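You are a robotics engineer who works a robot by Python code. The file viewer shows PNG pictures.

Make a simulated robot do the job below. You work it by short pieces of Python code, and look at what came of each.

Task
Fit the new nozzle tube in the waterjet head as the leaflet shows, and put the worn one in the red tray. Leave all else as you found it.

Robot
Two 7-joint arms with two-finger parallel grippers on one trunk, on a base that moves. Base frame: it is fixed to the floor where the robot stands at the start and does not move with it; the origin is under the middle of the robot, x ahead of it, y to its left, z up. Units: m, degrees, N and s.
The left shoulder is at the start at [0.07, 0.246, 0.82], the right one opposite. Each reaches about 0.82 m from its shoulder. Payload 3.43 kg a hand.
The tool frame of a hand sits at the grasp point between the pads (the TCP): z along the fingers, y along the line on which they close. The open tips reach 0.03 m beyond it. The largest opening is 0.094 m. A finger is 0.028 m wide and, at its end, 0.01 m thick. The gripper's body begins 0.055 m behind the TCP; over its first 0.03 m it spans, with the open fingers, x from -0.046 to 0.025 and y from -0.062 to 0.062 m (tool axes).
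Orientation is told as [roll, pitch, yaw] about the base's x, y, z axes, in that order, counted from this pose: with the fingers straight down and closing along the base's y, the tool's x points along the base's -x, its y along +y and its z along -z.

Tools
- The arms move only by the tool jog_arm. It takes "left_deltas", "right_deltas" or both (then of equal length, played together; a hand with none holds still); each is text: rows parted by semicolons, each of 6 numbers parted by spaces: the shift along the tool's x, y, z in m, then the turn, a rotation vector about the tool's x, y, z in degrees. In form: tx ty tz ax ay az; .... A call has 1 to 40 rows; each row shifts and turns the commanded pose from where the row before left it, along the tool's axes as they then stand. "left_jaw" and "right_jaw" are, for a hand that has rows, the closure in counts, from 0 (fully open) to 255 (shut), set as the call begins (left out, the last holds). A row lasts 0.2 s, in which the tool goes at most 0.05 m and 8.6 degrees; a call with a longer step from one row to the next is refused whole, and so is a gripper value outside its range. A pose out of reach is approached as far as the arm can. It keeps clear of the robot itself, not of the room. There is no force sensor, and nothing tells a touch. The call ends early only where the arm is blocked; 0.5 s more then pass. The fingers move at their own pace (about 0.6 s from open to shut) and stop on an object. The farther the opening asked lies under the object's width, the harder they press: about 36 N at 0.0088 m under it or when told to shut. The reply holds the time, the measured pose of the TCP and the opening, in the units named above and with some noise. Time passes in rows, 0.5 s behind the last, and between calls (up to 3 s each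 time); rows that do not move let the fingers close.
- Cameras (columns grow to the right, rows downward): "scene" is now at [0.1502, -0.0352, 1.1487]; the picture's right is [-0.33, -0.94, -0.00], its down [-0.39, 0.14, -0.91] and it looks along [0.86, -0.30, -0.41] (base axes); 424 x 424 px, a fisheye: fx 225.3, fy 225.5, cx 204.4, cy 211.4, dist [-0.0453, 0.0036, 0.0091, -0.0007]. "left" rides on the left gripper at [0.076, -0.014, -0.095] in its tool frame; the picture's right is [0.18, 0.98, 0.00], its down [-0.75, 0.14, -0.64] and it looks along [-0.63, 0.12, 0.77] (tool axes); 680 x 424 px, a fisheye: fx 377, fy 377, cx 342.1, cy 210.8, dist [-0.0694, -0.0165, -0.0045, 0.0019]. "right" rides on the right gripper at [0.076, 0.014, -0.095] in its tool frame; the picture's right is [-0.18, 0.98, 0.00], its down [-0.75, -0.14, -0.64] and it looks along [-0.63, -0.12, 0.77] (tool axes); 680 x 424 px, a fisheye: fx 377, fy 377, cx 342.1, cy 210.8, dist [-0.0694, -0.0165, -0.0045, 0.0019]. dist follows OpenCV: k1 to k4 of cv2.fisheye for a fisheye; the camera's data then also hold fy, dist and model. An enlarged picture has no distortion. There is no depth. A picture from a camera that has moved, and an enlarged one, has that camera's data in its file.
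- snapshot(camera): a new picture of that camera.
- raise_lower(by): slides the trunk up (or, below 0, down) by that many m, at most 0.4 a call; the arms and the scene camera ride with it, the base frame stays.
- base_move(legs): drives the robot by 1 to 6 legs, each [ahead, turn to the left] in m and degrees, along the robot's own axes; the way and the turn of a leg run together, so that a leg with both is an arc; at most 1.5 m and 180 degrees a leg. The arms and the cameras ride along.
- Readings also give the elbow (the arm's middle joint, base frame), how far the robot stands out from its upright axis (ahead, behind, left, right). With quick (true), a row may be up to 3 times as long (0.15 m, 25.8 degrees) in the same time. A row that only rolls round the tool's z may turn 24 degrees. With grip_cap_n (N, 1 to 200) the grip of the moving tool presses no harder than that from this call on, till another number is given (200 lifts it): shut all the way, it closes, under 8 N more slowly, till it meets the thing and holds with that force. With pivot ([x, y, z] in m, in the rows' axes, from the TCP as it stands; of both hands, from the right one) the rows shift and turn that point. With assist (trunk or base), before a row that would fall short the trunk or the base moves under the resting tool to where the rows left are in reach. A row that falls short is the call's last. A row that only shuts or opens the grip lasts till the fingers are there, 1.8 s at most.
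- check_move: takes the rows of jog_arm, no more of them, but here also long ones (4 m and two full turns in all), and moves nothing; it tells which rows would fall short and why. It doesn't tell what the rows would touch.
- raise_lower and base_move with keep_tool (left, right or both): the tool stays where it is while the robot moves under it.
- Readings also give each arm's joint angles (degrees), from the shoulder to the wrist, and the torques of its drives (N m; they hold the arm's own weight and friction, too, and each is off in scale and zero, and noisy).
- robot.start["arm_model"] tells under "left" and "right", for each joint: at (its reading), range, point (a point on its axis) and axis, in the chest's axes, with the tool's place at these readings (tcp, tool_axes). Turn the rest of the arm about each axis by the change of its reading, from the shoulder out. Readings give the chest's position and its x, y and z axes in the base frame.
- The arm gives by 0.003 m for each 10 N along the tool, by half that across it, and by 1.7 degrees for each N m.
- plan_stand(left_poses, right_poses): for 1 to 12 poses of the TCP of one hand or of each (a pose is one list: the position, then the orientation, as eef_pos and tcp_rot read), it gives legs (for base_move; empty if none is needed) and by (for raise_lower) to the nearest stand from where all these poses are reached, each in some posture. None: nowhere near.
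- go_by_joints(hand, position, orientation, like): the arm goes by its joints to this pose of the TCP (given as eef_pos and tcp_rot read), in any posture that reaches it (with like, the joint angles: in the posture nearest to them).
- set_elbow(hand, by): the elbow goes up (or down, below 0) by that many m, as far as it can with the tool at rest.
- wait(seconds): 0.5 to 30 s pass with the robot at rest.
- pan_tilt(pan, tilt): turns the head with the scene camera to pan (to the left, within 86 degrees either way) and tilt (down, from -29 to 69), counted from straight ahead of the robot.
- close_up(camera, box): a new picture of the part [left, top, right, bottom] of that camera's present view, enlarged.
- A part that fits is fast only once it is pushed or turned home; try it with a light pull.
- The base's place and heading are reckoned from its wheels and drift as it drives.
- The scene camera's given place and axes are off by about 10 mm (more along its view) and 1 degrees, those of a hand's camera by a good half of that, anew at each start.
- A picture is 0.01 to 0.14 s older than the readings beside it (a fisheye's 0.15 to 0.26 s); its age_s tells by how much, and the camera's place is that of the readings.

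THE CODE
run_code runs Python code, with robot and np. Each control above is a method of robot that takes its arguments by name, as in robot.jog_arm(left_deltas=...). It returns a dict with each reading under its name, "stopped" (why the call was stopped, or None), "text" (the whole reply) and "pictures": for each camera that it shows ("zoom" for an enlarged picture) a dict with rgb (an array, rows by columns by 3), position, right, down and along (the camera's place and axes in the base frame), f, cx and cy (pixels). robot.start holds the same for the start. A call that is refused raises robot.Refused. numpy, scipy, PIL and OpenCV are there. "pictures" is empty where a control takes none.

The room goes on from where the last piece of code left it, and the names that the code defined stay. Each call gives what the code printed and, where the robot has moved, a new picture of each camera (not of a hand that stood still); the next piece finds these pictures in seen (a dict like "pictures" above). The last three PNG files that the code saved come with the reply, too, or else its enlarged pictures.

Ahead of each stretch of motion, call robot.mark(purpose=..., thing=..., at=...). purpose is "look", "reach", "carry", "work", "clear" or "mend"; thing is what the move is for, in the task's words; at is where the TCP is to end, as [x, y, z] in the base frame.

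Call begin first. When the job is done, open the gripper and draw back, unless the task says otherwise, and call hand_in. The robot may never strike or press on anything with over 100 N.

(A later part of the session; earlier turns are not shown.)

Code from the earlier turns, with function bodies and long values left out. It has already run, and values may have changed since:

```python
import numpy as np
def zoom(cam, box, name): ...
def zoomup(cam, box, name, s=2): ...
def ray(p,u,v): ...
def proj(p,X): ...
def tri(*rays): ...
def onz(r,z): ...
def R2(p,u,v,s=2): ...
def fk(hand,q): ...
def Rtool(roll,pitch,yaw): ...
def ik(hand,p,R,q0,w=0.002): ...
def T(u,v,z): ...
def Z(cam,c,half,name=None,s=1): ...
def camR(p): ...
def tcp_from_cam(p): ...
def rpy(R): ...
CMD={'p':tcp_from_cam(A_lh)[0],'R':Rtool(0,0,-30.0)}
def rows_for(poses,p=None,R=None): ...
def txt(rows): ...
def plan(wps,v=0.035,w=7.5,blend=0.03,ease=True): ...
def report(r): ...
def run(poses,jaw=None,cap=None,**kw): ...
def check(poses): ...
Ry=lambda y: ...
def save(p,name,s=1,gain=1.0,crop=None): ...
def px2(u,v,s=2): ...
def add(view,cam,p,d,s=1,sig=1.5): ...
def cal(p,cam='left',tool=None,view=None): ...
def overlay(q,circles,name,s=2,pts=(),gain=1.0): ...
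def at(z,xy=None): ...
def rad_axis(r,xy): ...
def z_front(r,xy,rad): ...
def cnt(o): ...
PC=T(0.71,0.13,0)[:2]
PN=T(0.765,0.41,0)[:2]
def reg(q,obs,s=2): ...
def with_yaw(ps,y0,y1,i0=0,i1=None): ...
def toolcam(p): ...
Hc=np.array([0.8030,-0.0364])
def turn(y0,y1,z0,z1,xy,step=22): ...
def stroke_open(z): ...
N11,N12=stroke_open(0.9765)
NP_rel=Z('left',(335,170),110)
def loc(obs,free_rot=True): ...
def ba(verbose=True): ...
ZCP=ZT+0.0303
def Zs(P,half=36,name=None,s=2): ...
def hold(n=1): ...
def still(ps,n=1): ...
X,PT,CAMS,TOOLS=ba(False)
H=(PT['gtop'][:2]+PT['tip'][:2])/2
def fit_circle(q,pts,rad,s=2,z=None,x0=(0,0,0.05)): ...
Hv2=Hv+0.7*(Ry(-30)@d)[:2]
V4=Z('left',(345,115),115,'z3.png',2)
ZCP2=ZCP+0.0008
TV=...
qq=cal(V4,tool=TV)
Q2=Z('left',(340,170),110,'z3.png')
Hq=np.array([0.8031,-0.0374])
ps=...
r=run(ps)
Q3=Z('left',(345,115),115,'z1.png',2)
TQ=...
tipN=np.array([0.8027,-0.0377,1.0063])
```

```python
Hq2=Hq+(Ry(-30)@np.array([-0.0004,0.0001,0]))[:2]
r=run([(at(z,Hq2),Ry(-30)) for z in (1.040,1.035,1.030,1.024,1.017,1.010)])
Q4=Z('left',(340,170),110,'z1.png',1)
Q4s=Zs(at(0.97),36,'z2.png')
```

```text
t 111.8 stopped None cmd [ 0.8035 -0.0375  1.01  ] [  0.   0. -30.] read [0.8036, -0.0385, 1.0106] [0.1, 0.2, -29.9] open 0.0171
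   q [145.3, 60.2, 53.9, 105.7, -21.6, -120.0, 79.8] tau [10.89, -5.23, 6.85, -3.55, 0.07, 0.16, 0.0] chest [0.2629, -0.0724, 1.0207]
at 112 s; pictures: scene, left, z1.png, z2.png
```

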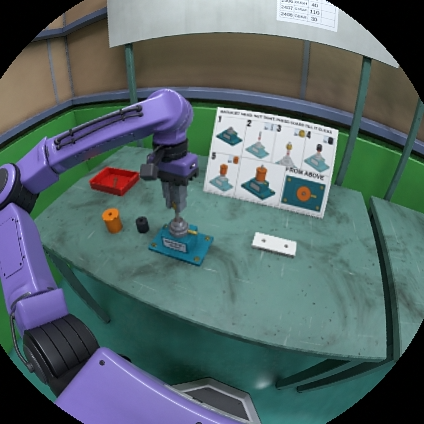

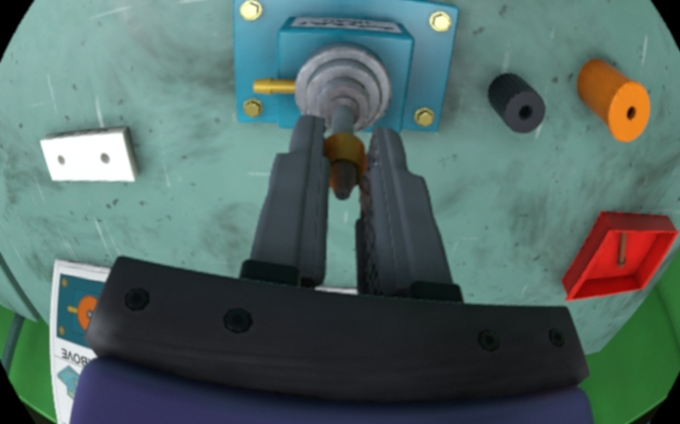

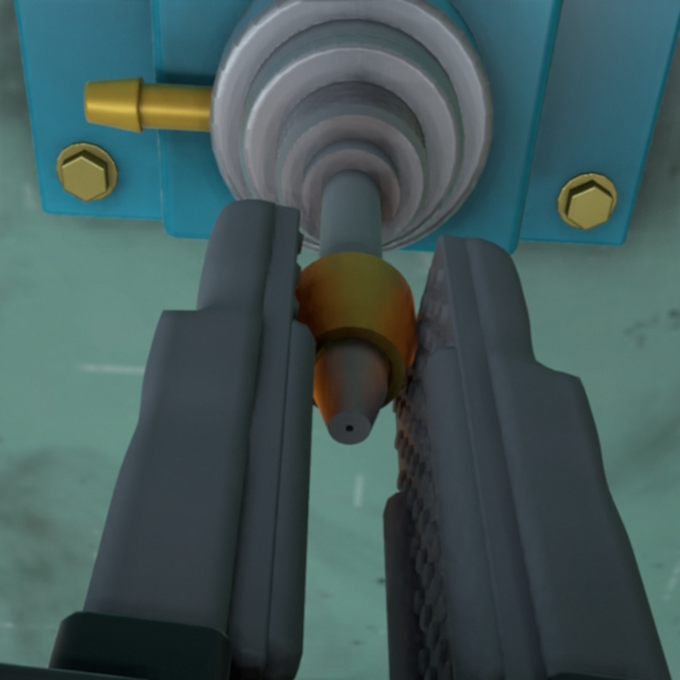

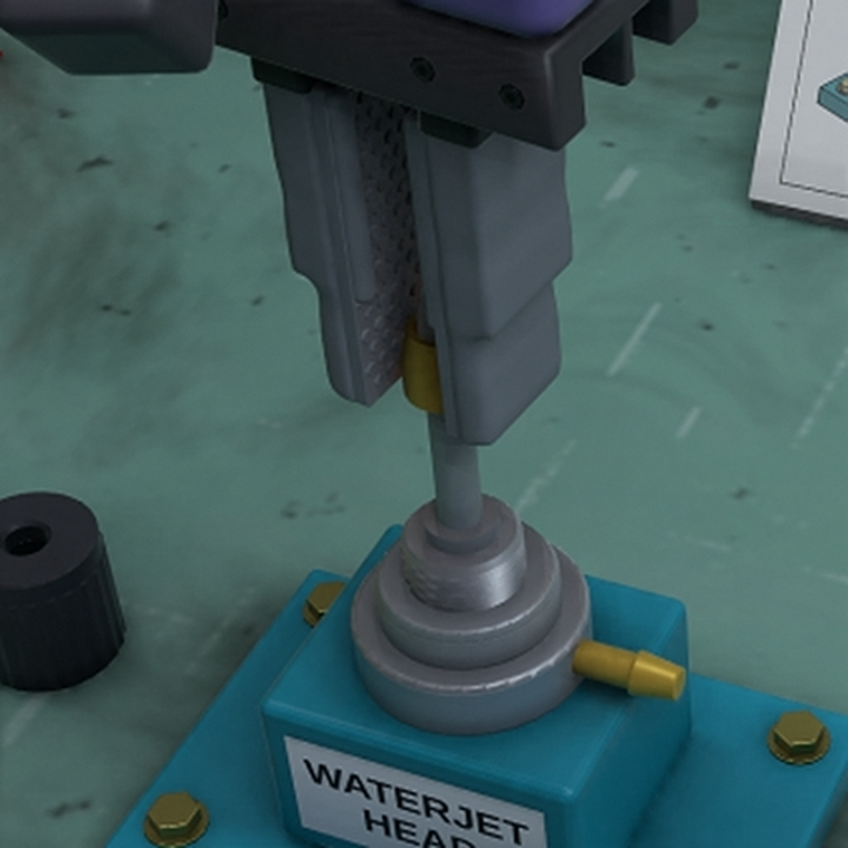

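```python
r=run([(at(z,Hq2),Ry(-30)) for z in (1.003,0.993,0.984,0.978,0.975,0.974)])
Q5=Z('left',(340,170),110)
robot.mark(purpose="clear",thing="collet",at=list(at(1.055,Hq2)))
r=run([(at(0.9752,Hq2),Ry(-30))],jaw=cnt(0.052),cap=200)
Q6=Z('left',(340,170),110,'z1.png',2)
Q6s=Z('scene',(180,215),36,'z2.png',2)
```

```text
t 113.2 stopped None cmd [ 0.8035 -0.0375  0.974 ] [  0.   0. -30.] read [0.8036, -0.0369, 0.9769] [0.1, 0.1, -29.9] open 0.0171
   q [141.2, 62.8, 54.8, 108.9, -27.4, -116.2, 78.9] tau [9.8, -4.97, 5.32, -1.98, 0.35, 0.2, 0.07] chest [0.2623, -0.0712, 1.0191]
t 114.1 stopped None cmd [ 0.8035 -0.0375  0.9752] [  0.   0. -30.] read [0.8024, -0.0368, 0.9764] [0.1, 0.1, -29.9] open 0.0524
   q [141.2, 62.9, 54.7, 109.1, -27.6, -116.0, 78.9] tau [11.56, -5.79, 6.61, -3.4, 0.1, 0.06, 0.08] chest [0.2628, -0.0714, 1.0189]
at 114 s; pictures: scene, left, z1.png, z2.png
```

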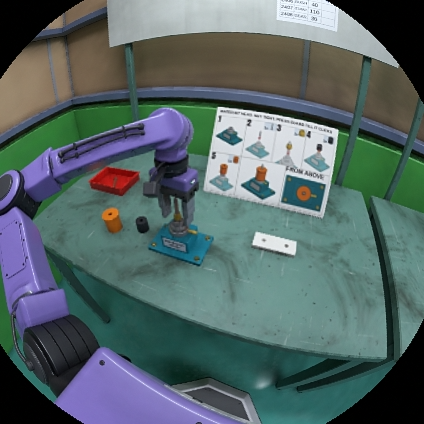

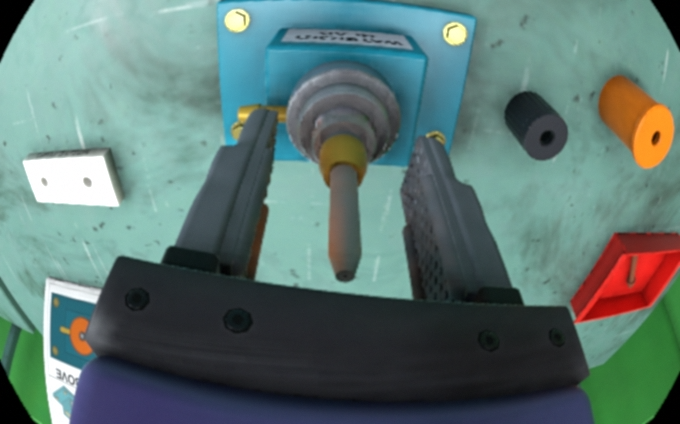

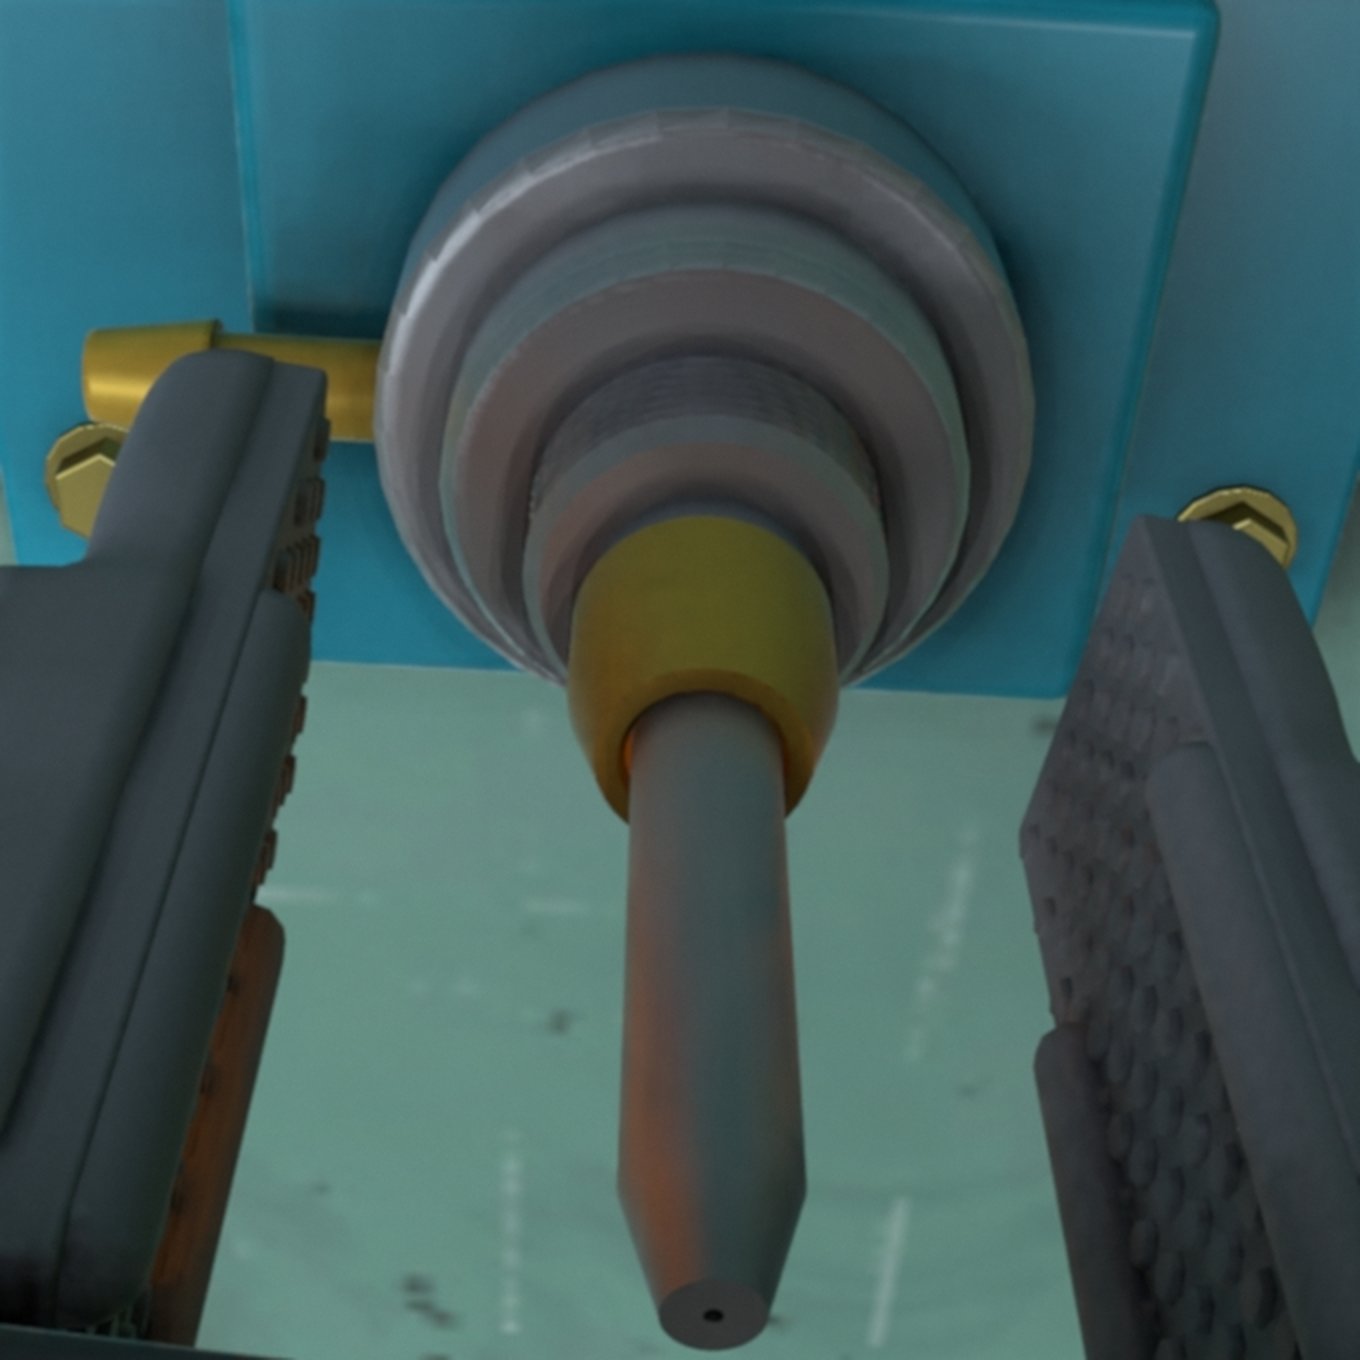

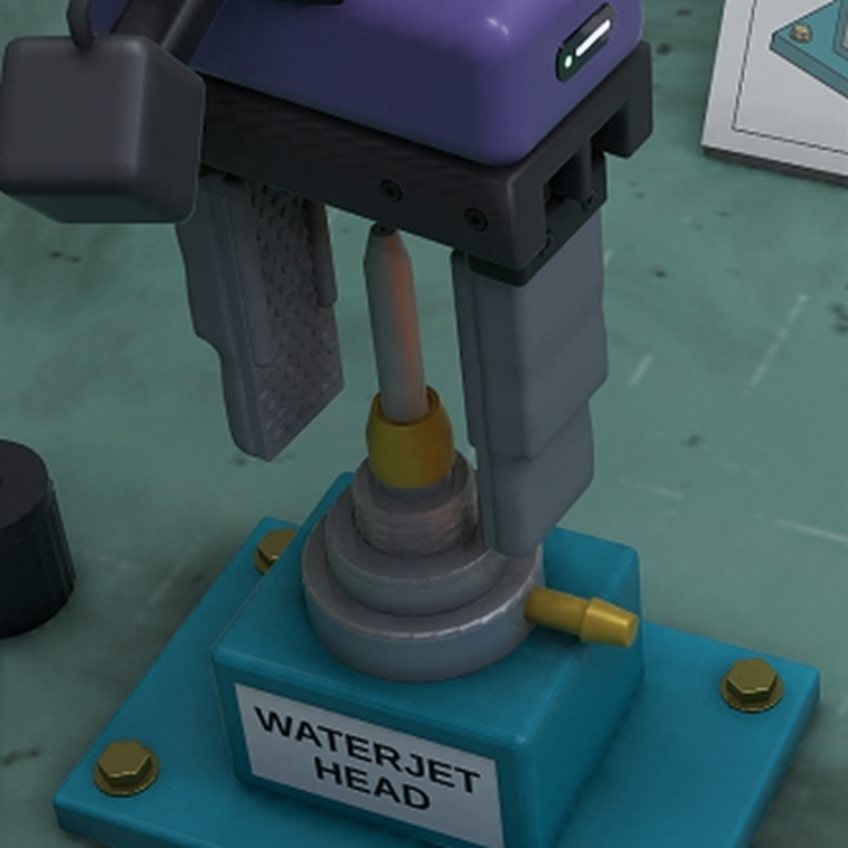

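```python
ZNG=0.8872
ps=still(plan([(at(1.055,Hq2),Ry(-30)),(at(1.05,Hq2+(PN-Hq2)*0.5),Ry(-30)),(at(0.975,PN),Ry(-30)),(at(ZNG,PN),Ry(-30))],v=0.033,blend=0.018),1)
for p,R in ps: print(p,np.linalg.norm(p[:2]-H).round(3))
robot.mark(purpose="reach",thing="nut",at=list(at(ZNG,PN)))
r=run(ps)
M1=Z('left',(335,170),110); save(M1,'z1.png',1,1.5); save(NP_rel,'z2.png',1,1.5)
```

```text
[ 0.8035 -0.0375  0.9909] 0.001
[ 0.8035 -0.0375  1.0223] 0.001
[ 0.8053 -0.0341  1.0495] 0.004
[ 0.8175 -0.0109  1.0527] 0.03
[0.8316 0.016  1.0485] 0.061
[0.8423 0.0363 1.0295] 0.084
[0.8519 0.0546 1.0058] 0.104
[0.8612 0.0724 0.9819] 0.124
[0.8644 0.0785 0.9531] 0.131
[0.8644 0.0785 0.9217] 0.131
[0.8644 0.0785 0.8982] 0.131
[0.8644 0.0785 0.8872] 0.131
[0.8644 0.0785 0.8872] 0.131
t 117.0 stopped None cmd [0.8644 0.0785 0.8872] [  0.   0. -30.] read [0.8648, 0.0791, 0.886] [0.2, 0.1, -29.9] open 0.0524
   q [137.9, 81.9, 47.8, 106.3, -44.8, -114.7, 60.3] tau [9.56, -7.87, 7.77, -0.91, 0.08, 0.15, 0.03] chest [0.2628, -0.0713, 1.0194]
at 117 s; pictures: scene, left, z1.png, z2.png
```

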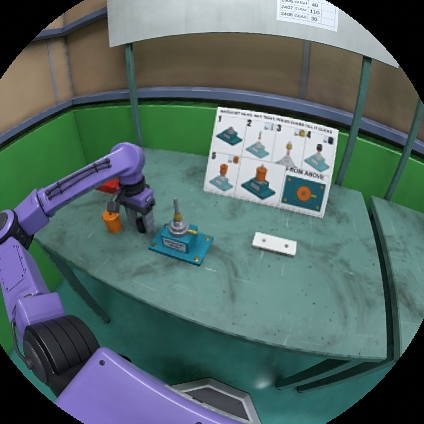

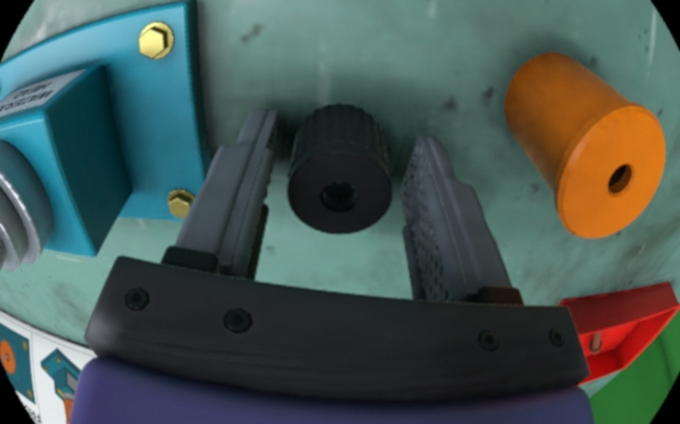

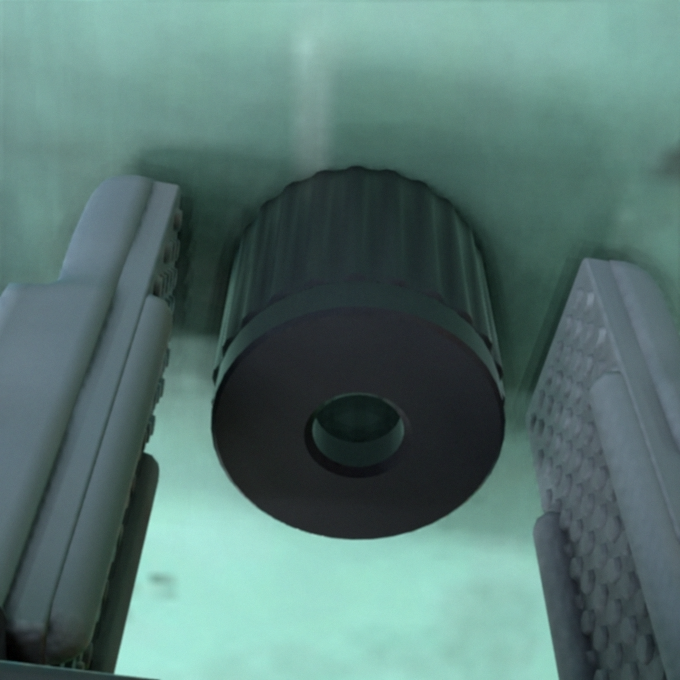

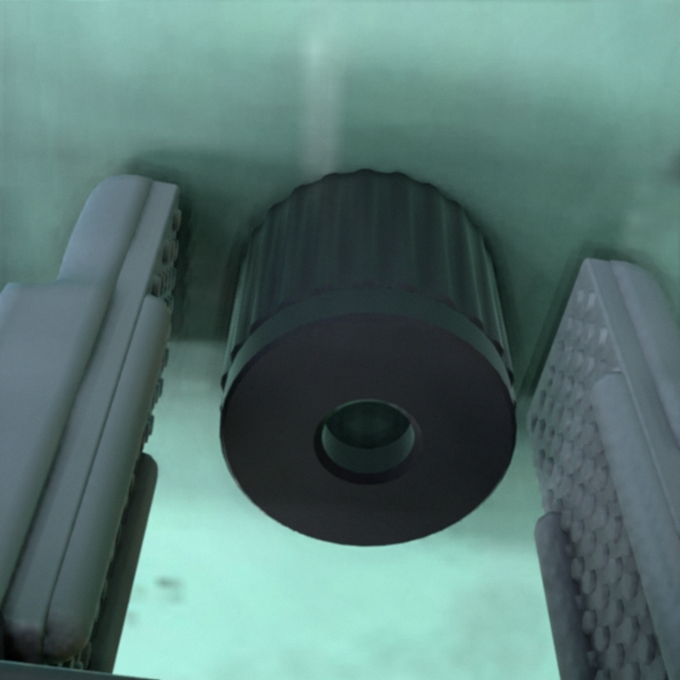

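```python
PN2=PN+(Ry(-30)@np.array([0,-0.0009,0]))[:2]
r=run([(at(ZNG,PN2),Ry(-30))]*3,jaw=cnt(0.025))
M2=Z('left',(335,200),100)
Hm=np.array([0.8026,-0.0367])
ps=plan([(at(0.985,PN2),Ry(-30)),(at(1.068,Hm+(PN2-Hm)*0.45),Ry(-30)),(at(1.068,Hm),Ry(-30)),(at(1.052,Hm),Ry(-30))],v=0.023,blend=0.02)
ps=still(with_yaw(ps,-30,70,1,len(ps)),2)
for p,R in ps: print(p,rpy(R).round(0)[2],np.linalg.norm(p[:2]-H).round(3),'cam',np.linalg.norm((p+R@np.array([0.09,-0.014,-0.1]))[:2]-H).round(3))
robot.mark(purpose="carry",thing="nut",at=list(at(0.977,Hm)))
r=run(ps)
M3=Z('left',(345,125),125,'z1.png',2)
M3s=Zs(at(0.99),36,'z2.png')
```

```text
t 118.0 stopped None cmd [0.8639 0.0777 0.8872] [  0.   0. -30.] read [0.8647, 0.0788, 0.8857] [0.2, 0.1, -29.9] open 0.0351
   q [138.0, 81.9, 47.8, 106.5, -44.8, -114.7, 60.5] tau [9.56, -8.31, 7.5, -0.86, 0.23, 0.14, 0.06] chest [0.2628, -0.0712, 1.0194]
max yaw step 8.333333333333334
[0.8639 0.0777 0.8984] -30.0 0.13 cam 0.15
[0.8639 0.0777 0.9207] -26.0 0.13 cam 0.144
[0.8639 0.0777 0.9431] -18.0 0.13 cam 0.132
[0.8639 0.0777 0.9655] -9.0 0.13 cam 0.119
[0.8619 0.074  0.9862] -1.0 0.126 cam 0.103
[0.8562 0.0633 1.0041] 7.0 0.114 cam 0.082
[0.8493 0.0504 1.021 ] 16.0 0.1 cam 0.061
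[0.8424 0.0376 1.038 ] 24.0 0.085 cam 0.044
[0.8355 0.0247 1.0549] 32.0 0.07 cam 0.035
[0.8273 0.0094 1.0659] 41.0 0.053 cam 0.041
[ 0.8172 -0.0094  1.068 ] 49.0 0.032 cam 0.06
[ 0.8067 -0.0291  1.068 ] 58.0 0.009 cam 0.082
[ 0.8026 -0.0367  1.0598] 66.0 0.001 cam 0.09
[ 0.8026 -0.0367  1.052 ] 70.0 0.001 cam 0.09
[ 0.8026 -0.0367  1.052 ] 70.0 0.001 cam 0.09
[ 0.8026 -0.0367  1.052 ] 70.0 0.001 cam 0.09
t 121.5 stopped None cmd [ 0.8026 -0.0367  1.052 ] [ 0. -0. 70.] read [0.8022, -0.0369, 1.0523] [0.2, 0.2, 69.9] open 0.0351
   q [161.7, 49.9, 36.7, 101.1, -12.4, -114.4, 169.4] tau [10.94, -5.94, 6.61, -5.33, 0.21, -0.01, 0.03] chest [0.263, -0.0718, 1.0202]
at 121 s; pictures: scene, left, z1.png, z2.png
```

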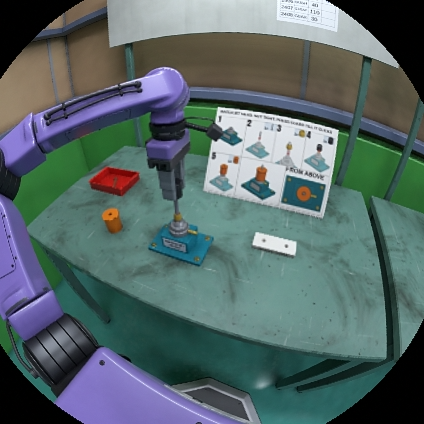

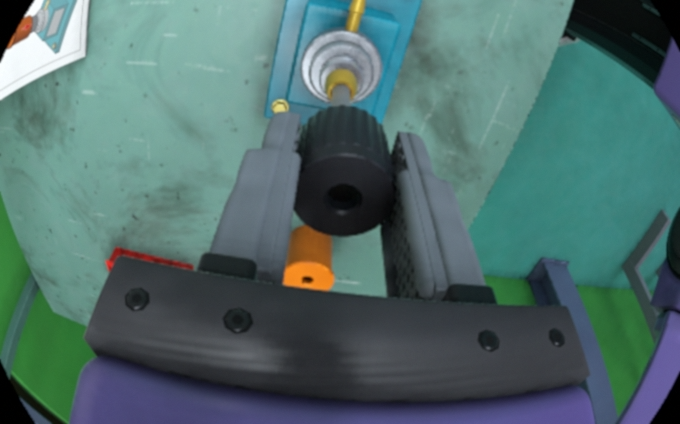

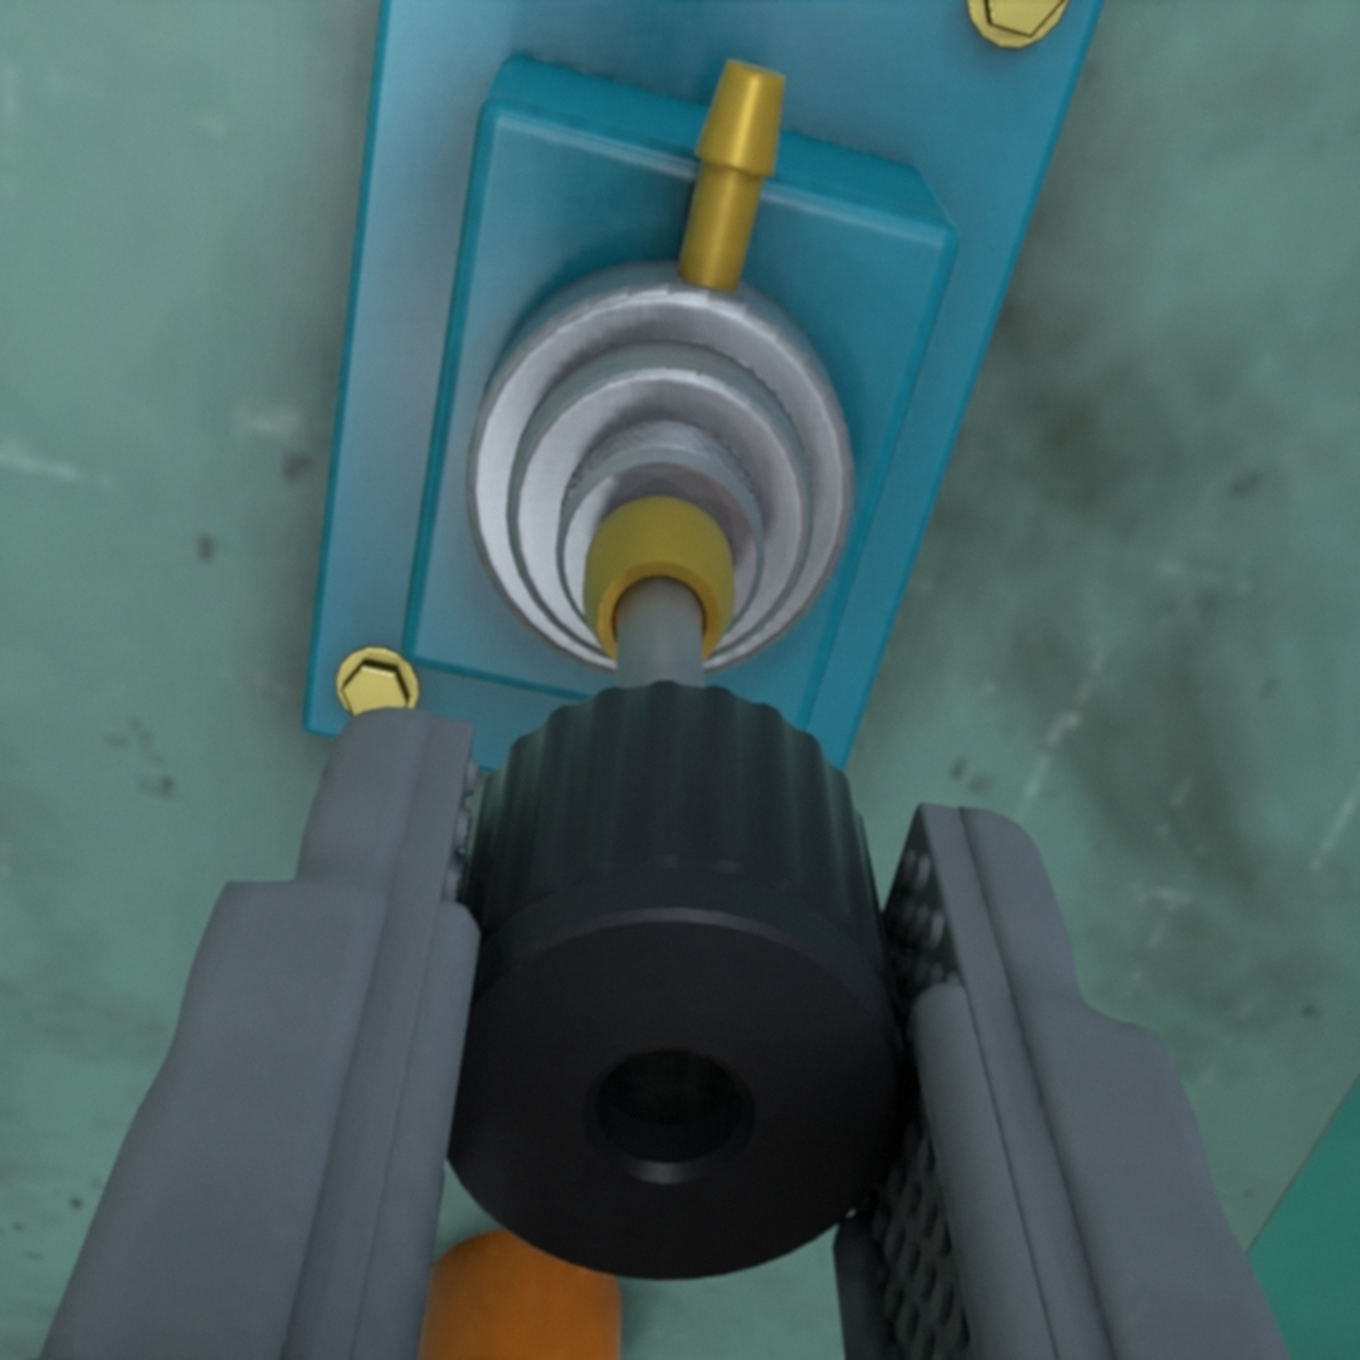

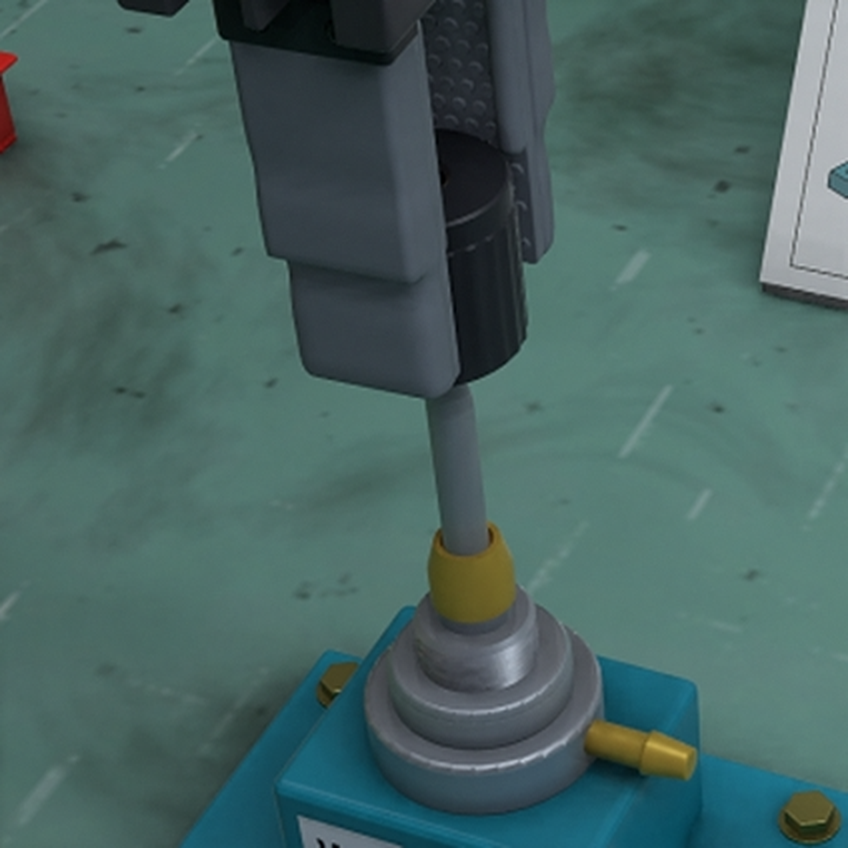

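```python
M3b=Z('left',(350,55),75,'z1.png',2)
print('nut top',fit_circle(toolcam(M3),[(670,921),(670,1279),(900,1100),(540,955),(805,960),(500,1220),(840,1222)],0.017,z=0.002))
print('nut hole',fit_circle(toolcam(M3),[(670,1047),(670,1183),(585,1113),(754,1113)],0.0063,z=0.002))
print('N12 nut top',fit_circle(toolcam(N12),[(375,196),(375,452),(538,330),(270,224),(480,224),(250,408),(495,410)],0.017,s=1,z=0.003))
```

```text
nut top [-0.0008  0.0003  0.0167]
nut hole [-0.0008  0.0002  0.0063]
N12 nut top [-0.0002  0.0004  0.0168]
at 121 s; pictures: z1.png
```

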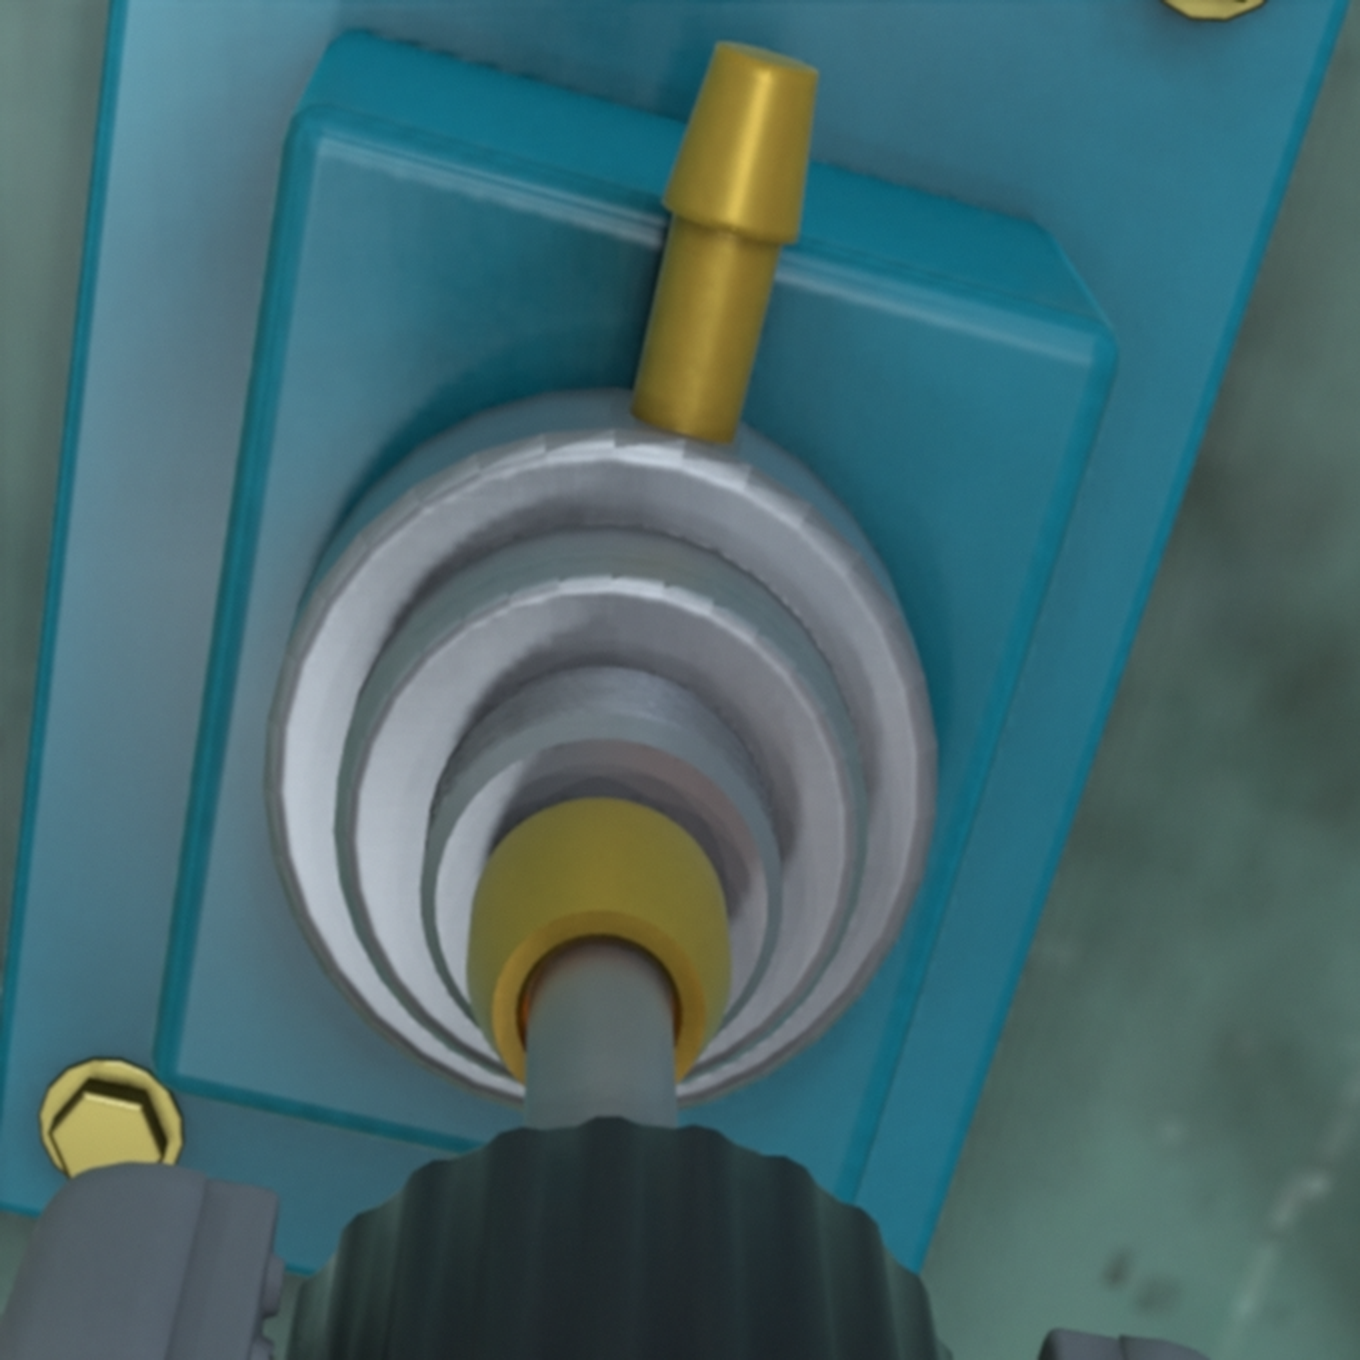

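```python
zt=1.0528
a=fit_circle(toolcam(M3b),[(603,740),(435,900),(768,905),(490,788),(715,785),(470,1005),(730,1010)],0.0118,z=zt-0.9412); print('spigot',a)
b=fit_circle(toolcam(M3b),[(600,911),(492,1015),(706,1015),(524,942),(676,942),(520,1078),(682,1078)],0.007,z=zt-0.9610); print('collet',b)
print('bolt',onz(R2(toolcam(M3b),106,1137),zt-0.8658))
P,R=tcp_from_cam(M3b); print('predicted',R.T@(at(0.9412)-P),R.T@(PT['bBL']-P),P)
qs=reg(cal(M3s,'scene'),[(PT['bBR'],(809,809))])
print('nut right edge',rad_axis(R2(qs,526,310),H),'tube edges',rad_axis(R2(qs,428,420),H),rad_axis(R2(qs,475,415),H))
```

```text
spigot [-0.0008 -0.0006  0.0118]
collet [-0.0003 -0.0008  0.007 ]
bolt [-0.0607 -0.041   0.187 ]
predicted [-0.0011 -0.0004  0.1117] [-0.0618 -0.0407  0.1867] [ 0.8022 -0.038   1.0529]
reg [-0.037  -1.3948]
nut right edge (np.float64(0.017414041272582576), np.float64(1.0177294622612252)) tube edges (np.float64(0.003910820859734403), np.float64(0.9932502423321046)) (np.float64(0.005406831637189787), np.float64(0.993152991962085))
at 121 s; pictures: none, as the robot has not moved
```

```python
Hm2=np.array([0.8033,-0.0370])
r=run(still([(at(z,Hm2),Ry(70)) for z in (1.046,1.036,1.025,1.016,1.009,1.002,0.996)]))
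M4=Z('left',(335,200),100); save(M4,'z1.png',1,1.8)
M4s=Zs(at(0.97),36,'z2.png')
```

```text
t 123.3 stopped None cmd [ 0.8033 -0.037   0.996 ] [ 0. -0. 70.] read [0.8017, -0.0354, 0.9961] [0.2, 0.2, 69.8] open 0.0351
   q [158.5, 53.7, 35.1, 107.3, -21.6, -106.4, 167.9] tau [11.76, -5.75, 6.71, -5.04, 0.2, 0.08, 0.08] chest [0.2627, -0.0724, 1.0197]
at 123 s; pictures: scene, left, z1.png, z2.png
```

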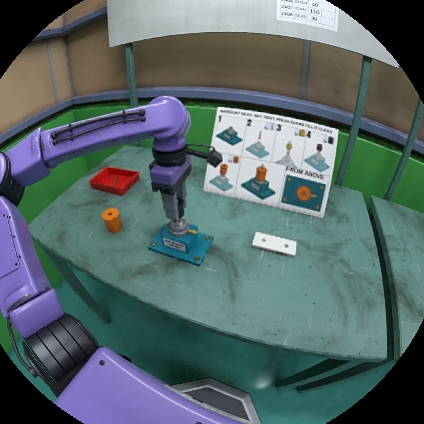

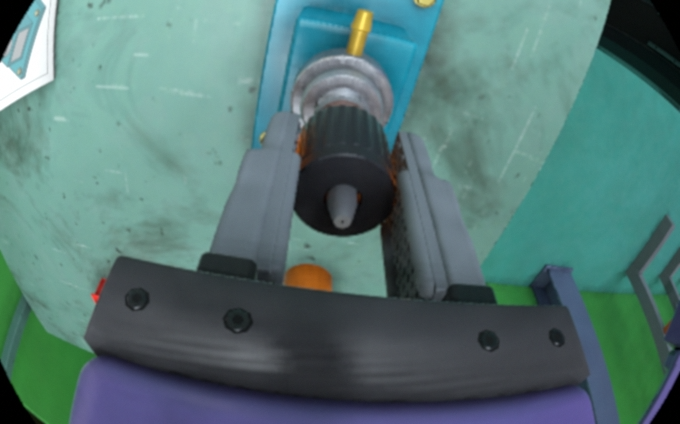

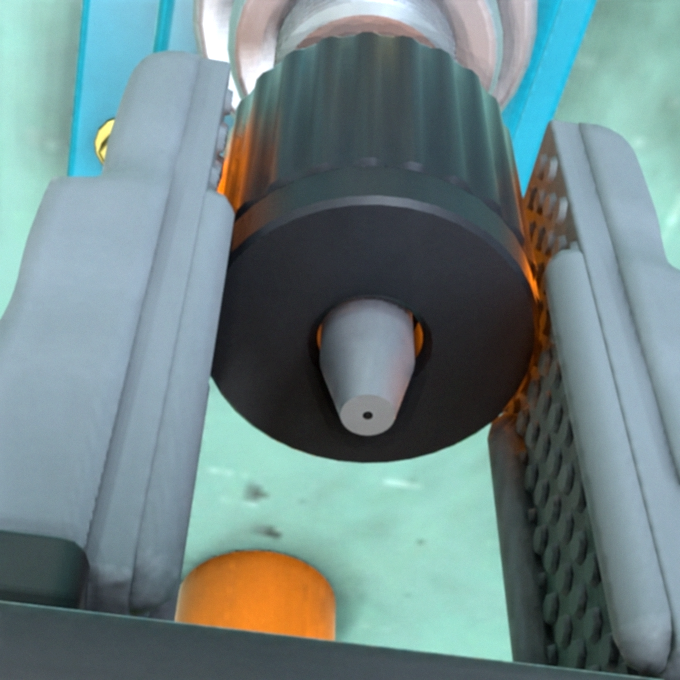

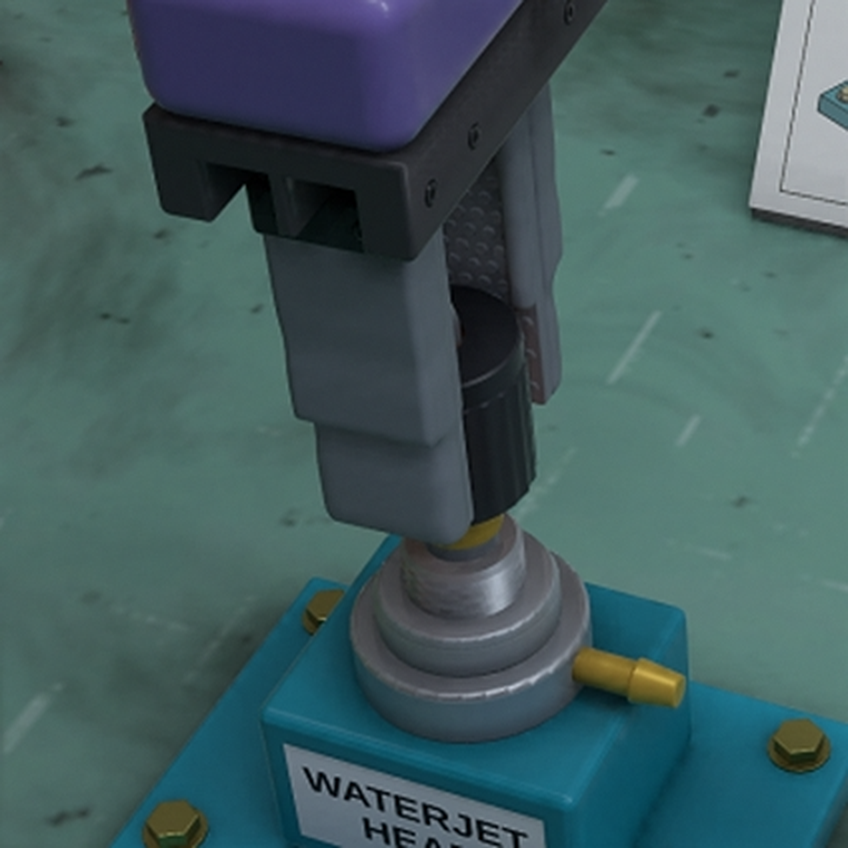

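```python
r=run([(at(z,Hm2),Ry(70)) for z in (0.990,0.984,0.979,0.976,0.9735,0.9735)])
M5=Z('left',(335,200),100); save(M5,'z1.png',1,1.8)
robot.mark(purpose="work",thing="nut",at=list(at(0.972,Hc)))
Hc=np.array([0.8031,-0.0368])
if r['left_eef_pos'][2]<0.979:
    r=run(turn(70,-270,0.9735,0.972,Hc,step=22))
    M6=Z('left',(335,200),100); save(M6,'z2.png',1,1.8)
```

```text
t 124.7 stopped None cmd [ 0.8033 -0.037   0.9735] [ 0. -0. 70.] read [0.8023, -0.0364, 0.9752] [0.1, 0.2, 69.8] open 0.0351
   q [156.3, 55.3, 35.2, 109.1, -25.4, -103.7, 167.8] tau [9.27, -6.3, 5.59, -3.46, 0.49, 0.12, 0.07] chest [0.2617, -0.0718, 1.0202]
t 128.6 stopped None cmd [ 0.8031 -0.0368  0.972 ] [ 0. -0. 90.] read [0.8028, -0.037, 0.9748] [0.0, 0.1, 90.1] open 0.0351
   q [99.6, 67.0, 102.8, 109.4, -24.8, -139.9, -141.2] tau [9.69, -0.8, 6.03, -0.39, 0.37, -0.1, 0.03] chest [0.262, -0.0721, 1.0204]
at 129 s; pictures: scene, left, z1.png, z2.png
```

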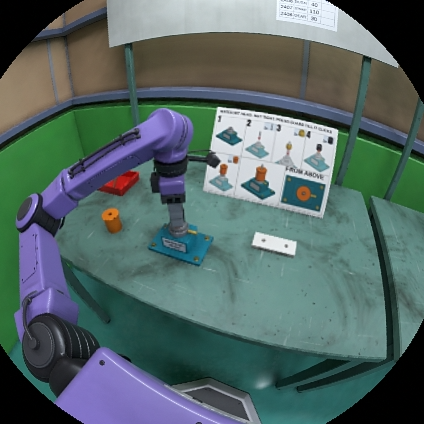

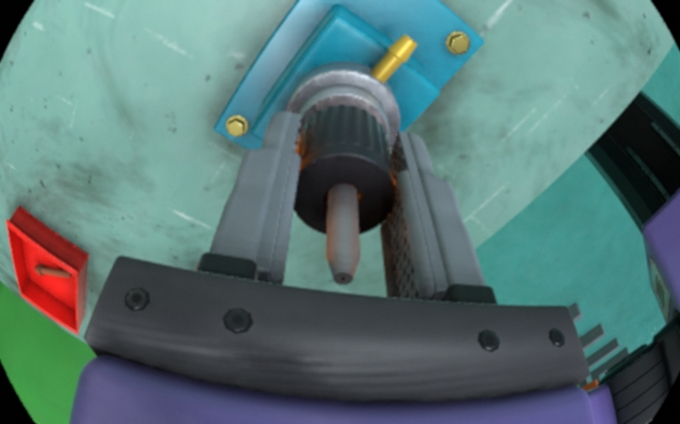

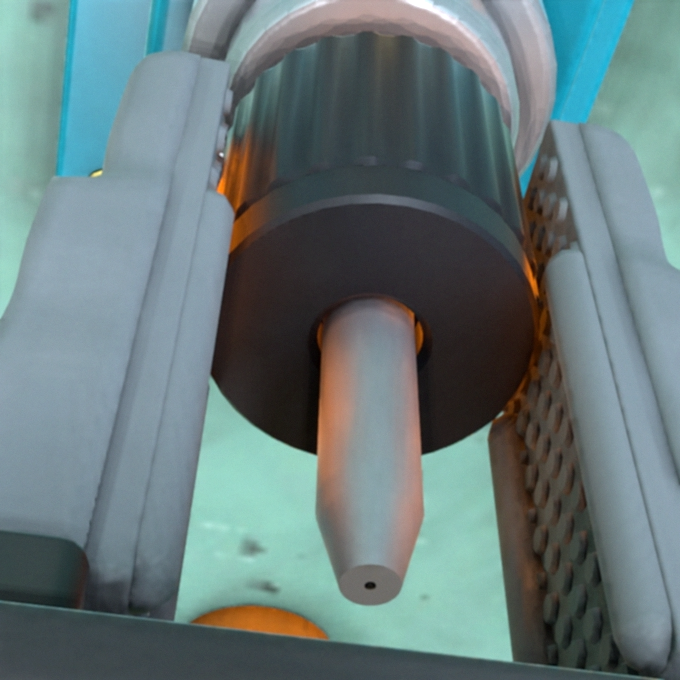

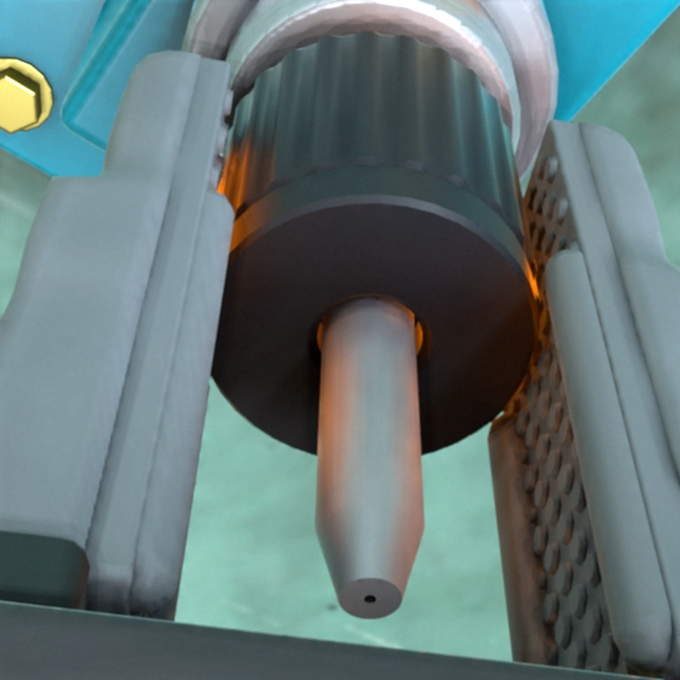

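```python
def rewind(y_from,y_to,z):
    robot.mark(purpose="reach",thing="nut",at=list(at(z,Hc)))
    run([(at(z,Hc),CMD['R'])],jaw=cnt(0.050))
    run(turn(y_from,y_to,z,z,Hc,step=23.5))
    return run(hold(),jaw=cnt(0.025))
c=check(turn(-270,78,0.9735,0.9735,Hc,step=23.5)+turn(78,-300,0.9735,0.9715,Hc,step=23.5))
assert 'every row' in c['text']
rewind(-270,78,0.9735)
a=Z('left',(335,200),100)
robot.mark(purpose="work",thing="nut",at=list(at(0.9715,Hc)))
r=run(turn(78,-300,0.9735,0.9713,Hc,step=23.5)); print([l for l in r['text'].split('\n') if 'allow' in l])
M7=Z('left',(335,200),100); save(M7,'z1.png',1,1.8)
if r['stopped'] is None:
    rewind(-300,78,0.9725)
    M8a=Z('left',(335,200),100); save(M8a,'z2.png',1,1.8)
    robot.mark(purpose="work",thing="nut",at=list(at(0.9705,Hc)))
    r=run(turn(78,-300,0.9725,0.9703,Hc,step=23.5))
    M8=Z('left',(335,200),100); save(M8,'z3.png',1,1.8)
```

```text
34 rows: every row is in reach
t 129.3 stopped None cmd [ 0.8031 -0.0368  0.9735] [ 0. -0. 90.] read [0.803, -0.0366, 0.9736] [0.0, 0.1, 90.1] open 0.0493
   q [99.4, 67.1, 102.9, 109.5, -25.0, -139.7, -141.4] tau [12.26, -1.49, 6.87, -1.27, 0.2, 0.0, 0.13] chest [0.2619, -0.0718, 1.0203]
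t 132.9 stopped None cmd [ 0.8031 -0.0368  0.9735] [ 0. -0. 78.] read [0.8022, -0.0365, 0.9739] [0.3, 0.0, 78.2] open 0.0493
   q [159.3, 52.5, 30.7, 109.3, -24.4, -100.4, 173.2] tau [11.0, -6.35, 6.02, -4.88, 0.19, 0.07, 0.09] chest [0.2616, -0.072, 1.0203]
t 133.4 stopped None cmd [ 0.8031 -0.0368  0.9735] [ 0. -0. 78.] read [0.8029, -0.0374, 0.9739] [0.2, 0.0, 78.3] open 0.0344
   q [159.1, 52.4, 30.7, 109.1, -24.4, -100.4, 173.1] tau [10.72, -5.97, 6.26, -3.87, 0.18, 0.24, 0.09] chest [0.2617, -0.0716, 1.0203]
t 137.5 stopped None cmd [ 0.8031 -0.0368  0.9713] [ 0. -0. 60.] read [0.8017, -0.0359, 0.9716] [0.2, -0.1, 60.0] open 0.0344
   q [99.3, 66.7, 103.3, 109.1, -24.1, -141.0, -170.6] tau [11.66, -1.13, 7.22, -1.21, 0.15, 0.04, 0.0] chest [0.2622, -0.0718, 1.0168]
["left joints allow a turn about the tool's z of: [20.0, -360.0]"]
t 138.0 stopped None cmd [ 0.8031 -0.0368  0.9725] [ 0. -0. 60.] read [0.8014, -0.0381, 0.9733] [0.3, -0.1, 59.9] open 0.0494
   q [99.6, 66.7, 103.2, 109.2, -23.8, -141.1, -170.4] tau [12.07, -0.54, 6.91, -1.35, 0.17, 0.08, 0.08] chest [0.2621, -0.0717, 1.0167]
t 142.2 stopped None cmd [ 0.8031 -0.0368  0.9725] [ 0. -0. 78.] read [0.8018, -0.0384, 0.9736] [0.0, 0.1, 77.9] open 0.0494
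   q [160.5, 51.4, 28.9, 109.4, -24.0, -98.8, 171.6] tau [10.22, -6.04, 6.26, -4.9, 0.13, 0.01, 0.05] chest [0.2642, -0.0708, 1.0201]
t 142.7 stopped None cmd [ 0.8031 -0.0368  0.9725] [ 0. -0. 78.] read [0.8021, -0.0367, 0.9736] [0.0, 0.1, 78.0] open 0.0352
   q [160.4, 51.3, 28.9, 109.3, -24.1, -98.7, 171.6] tau [10.33, -6.46, 6.1, -4.5, 0.09, -0.05, 0.07] chest [0.2641, -0.0709, 1.0201]
t 146.8 stopped None cmd [ 0.8031 -0.0368  0.9703] [ 0. -0. 60.] read [0.8033, -0.0374, 0.9715] [0.1, 0.1, 59.8] open 0.0351
   q [97.5, 66.8, 105.1, 109.4, -24.4, -141.3, -170.4] tau [10.6, 0.03, 6.54, -1.68, -0.02, -0.49, 0.02] chest [0.2622, -0.0728, 1.0186]
at 147 s; pictures: scene, left, z1.png, z2.png, z3.png
```

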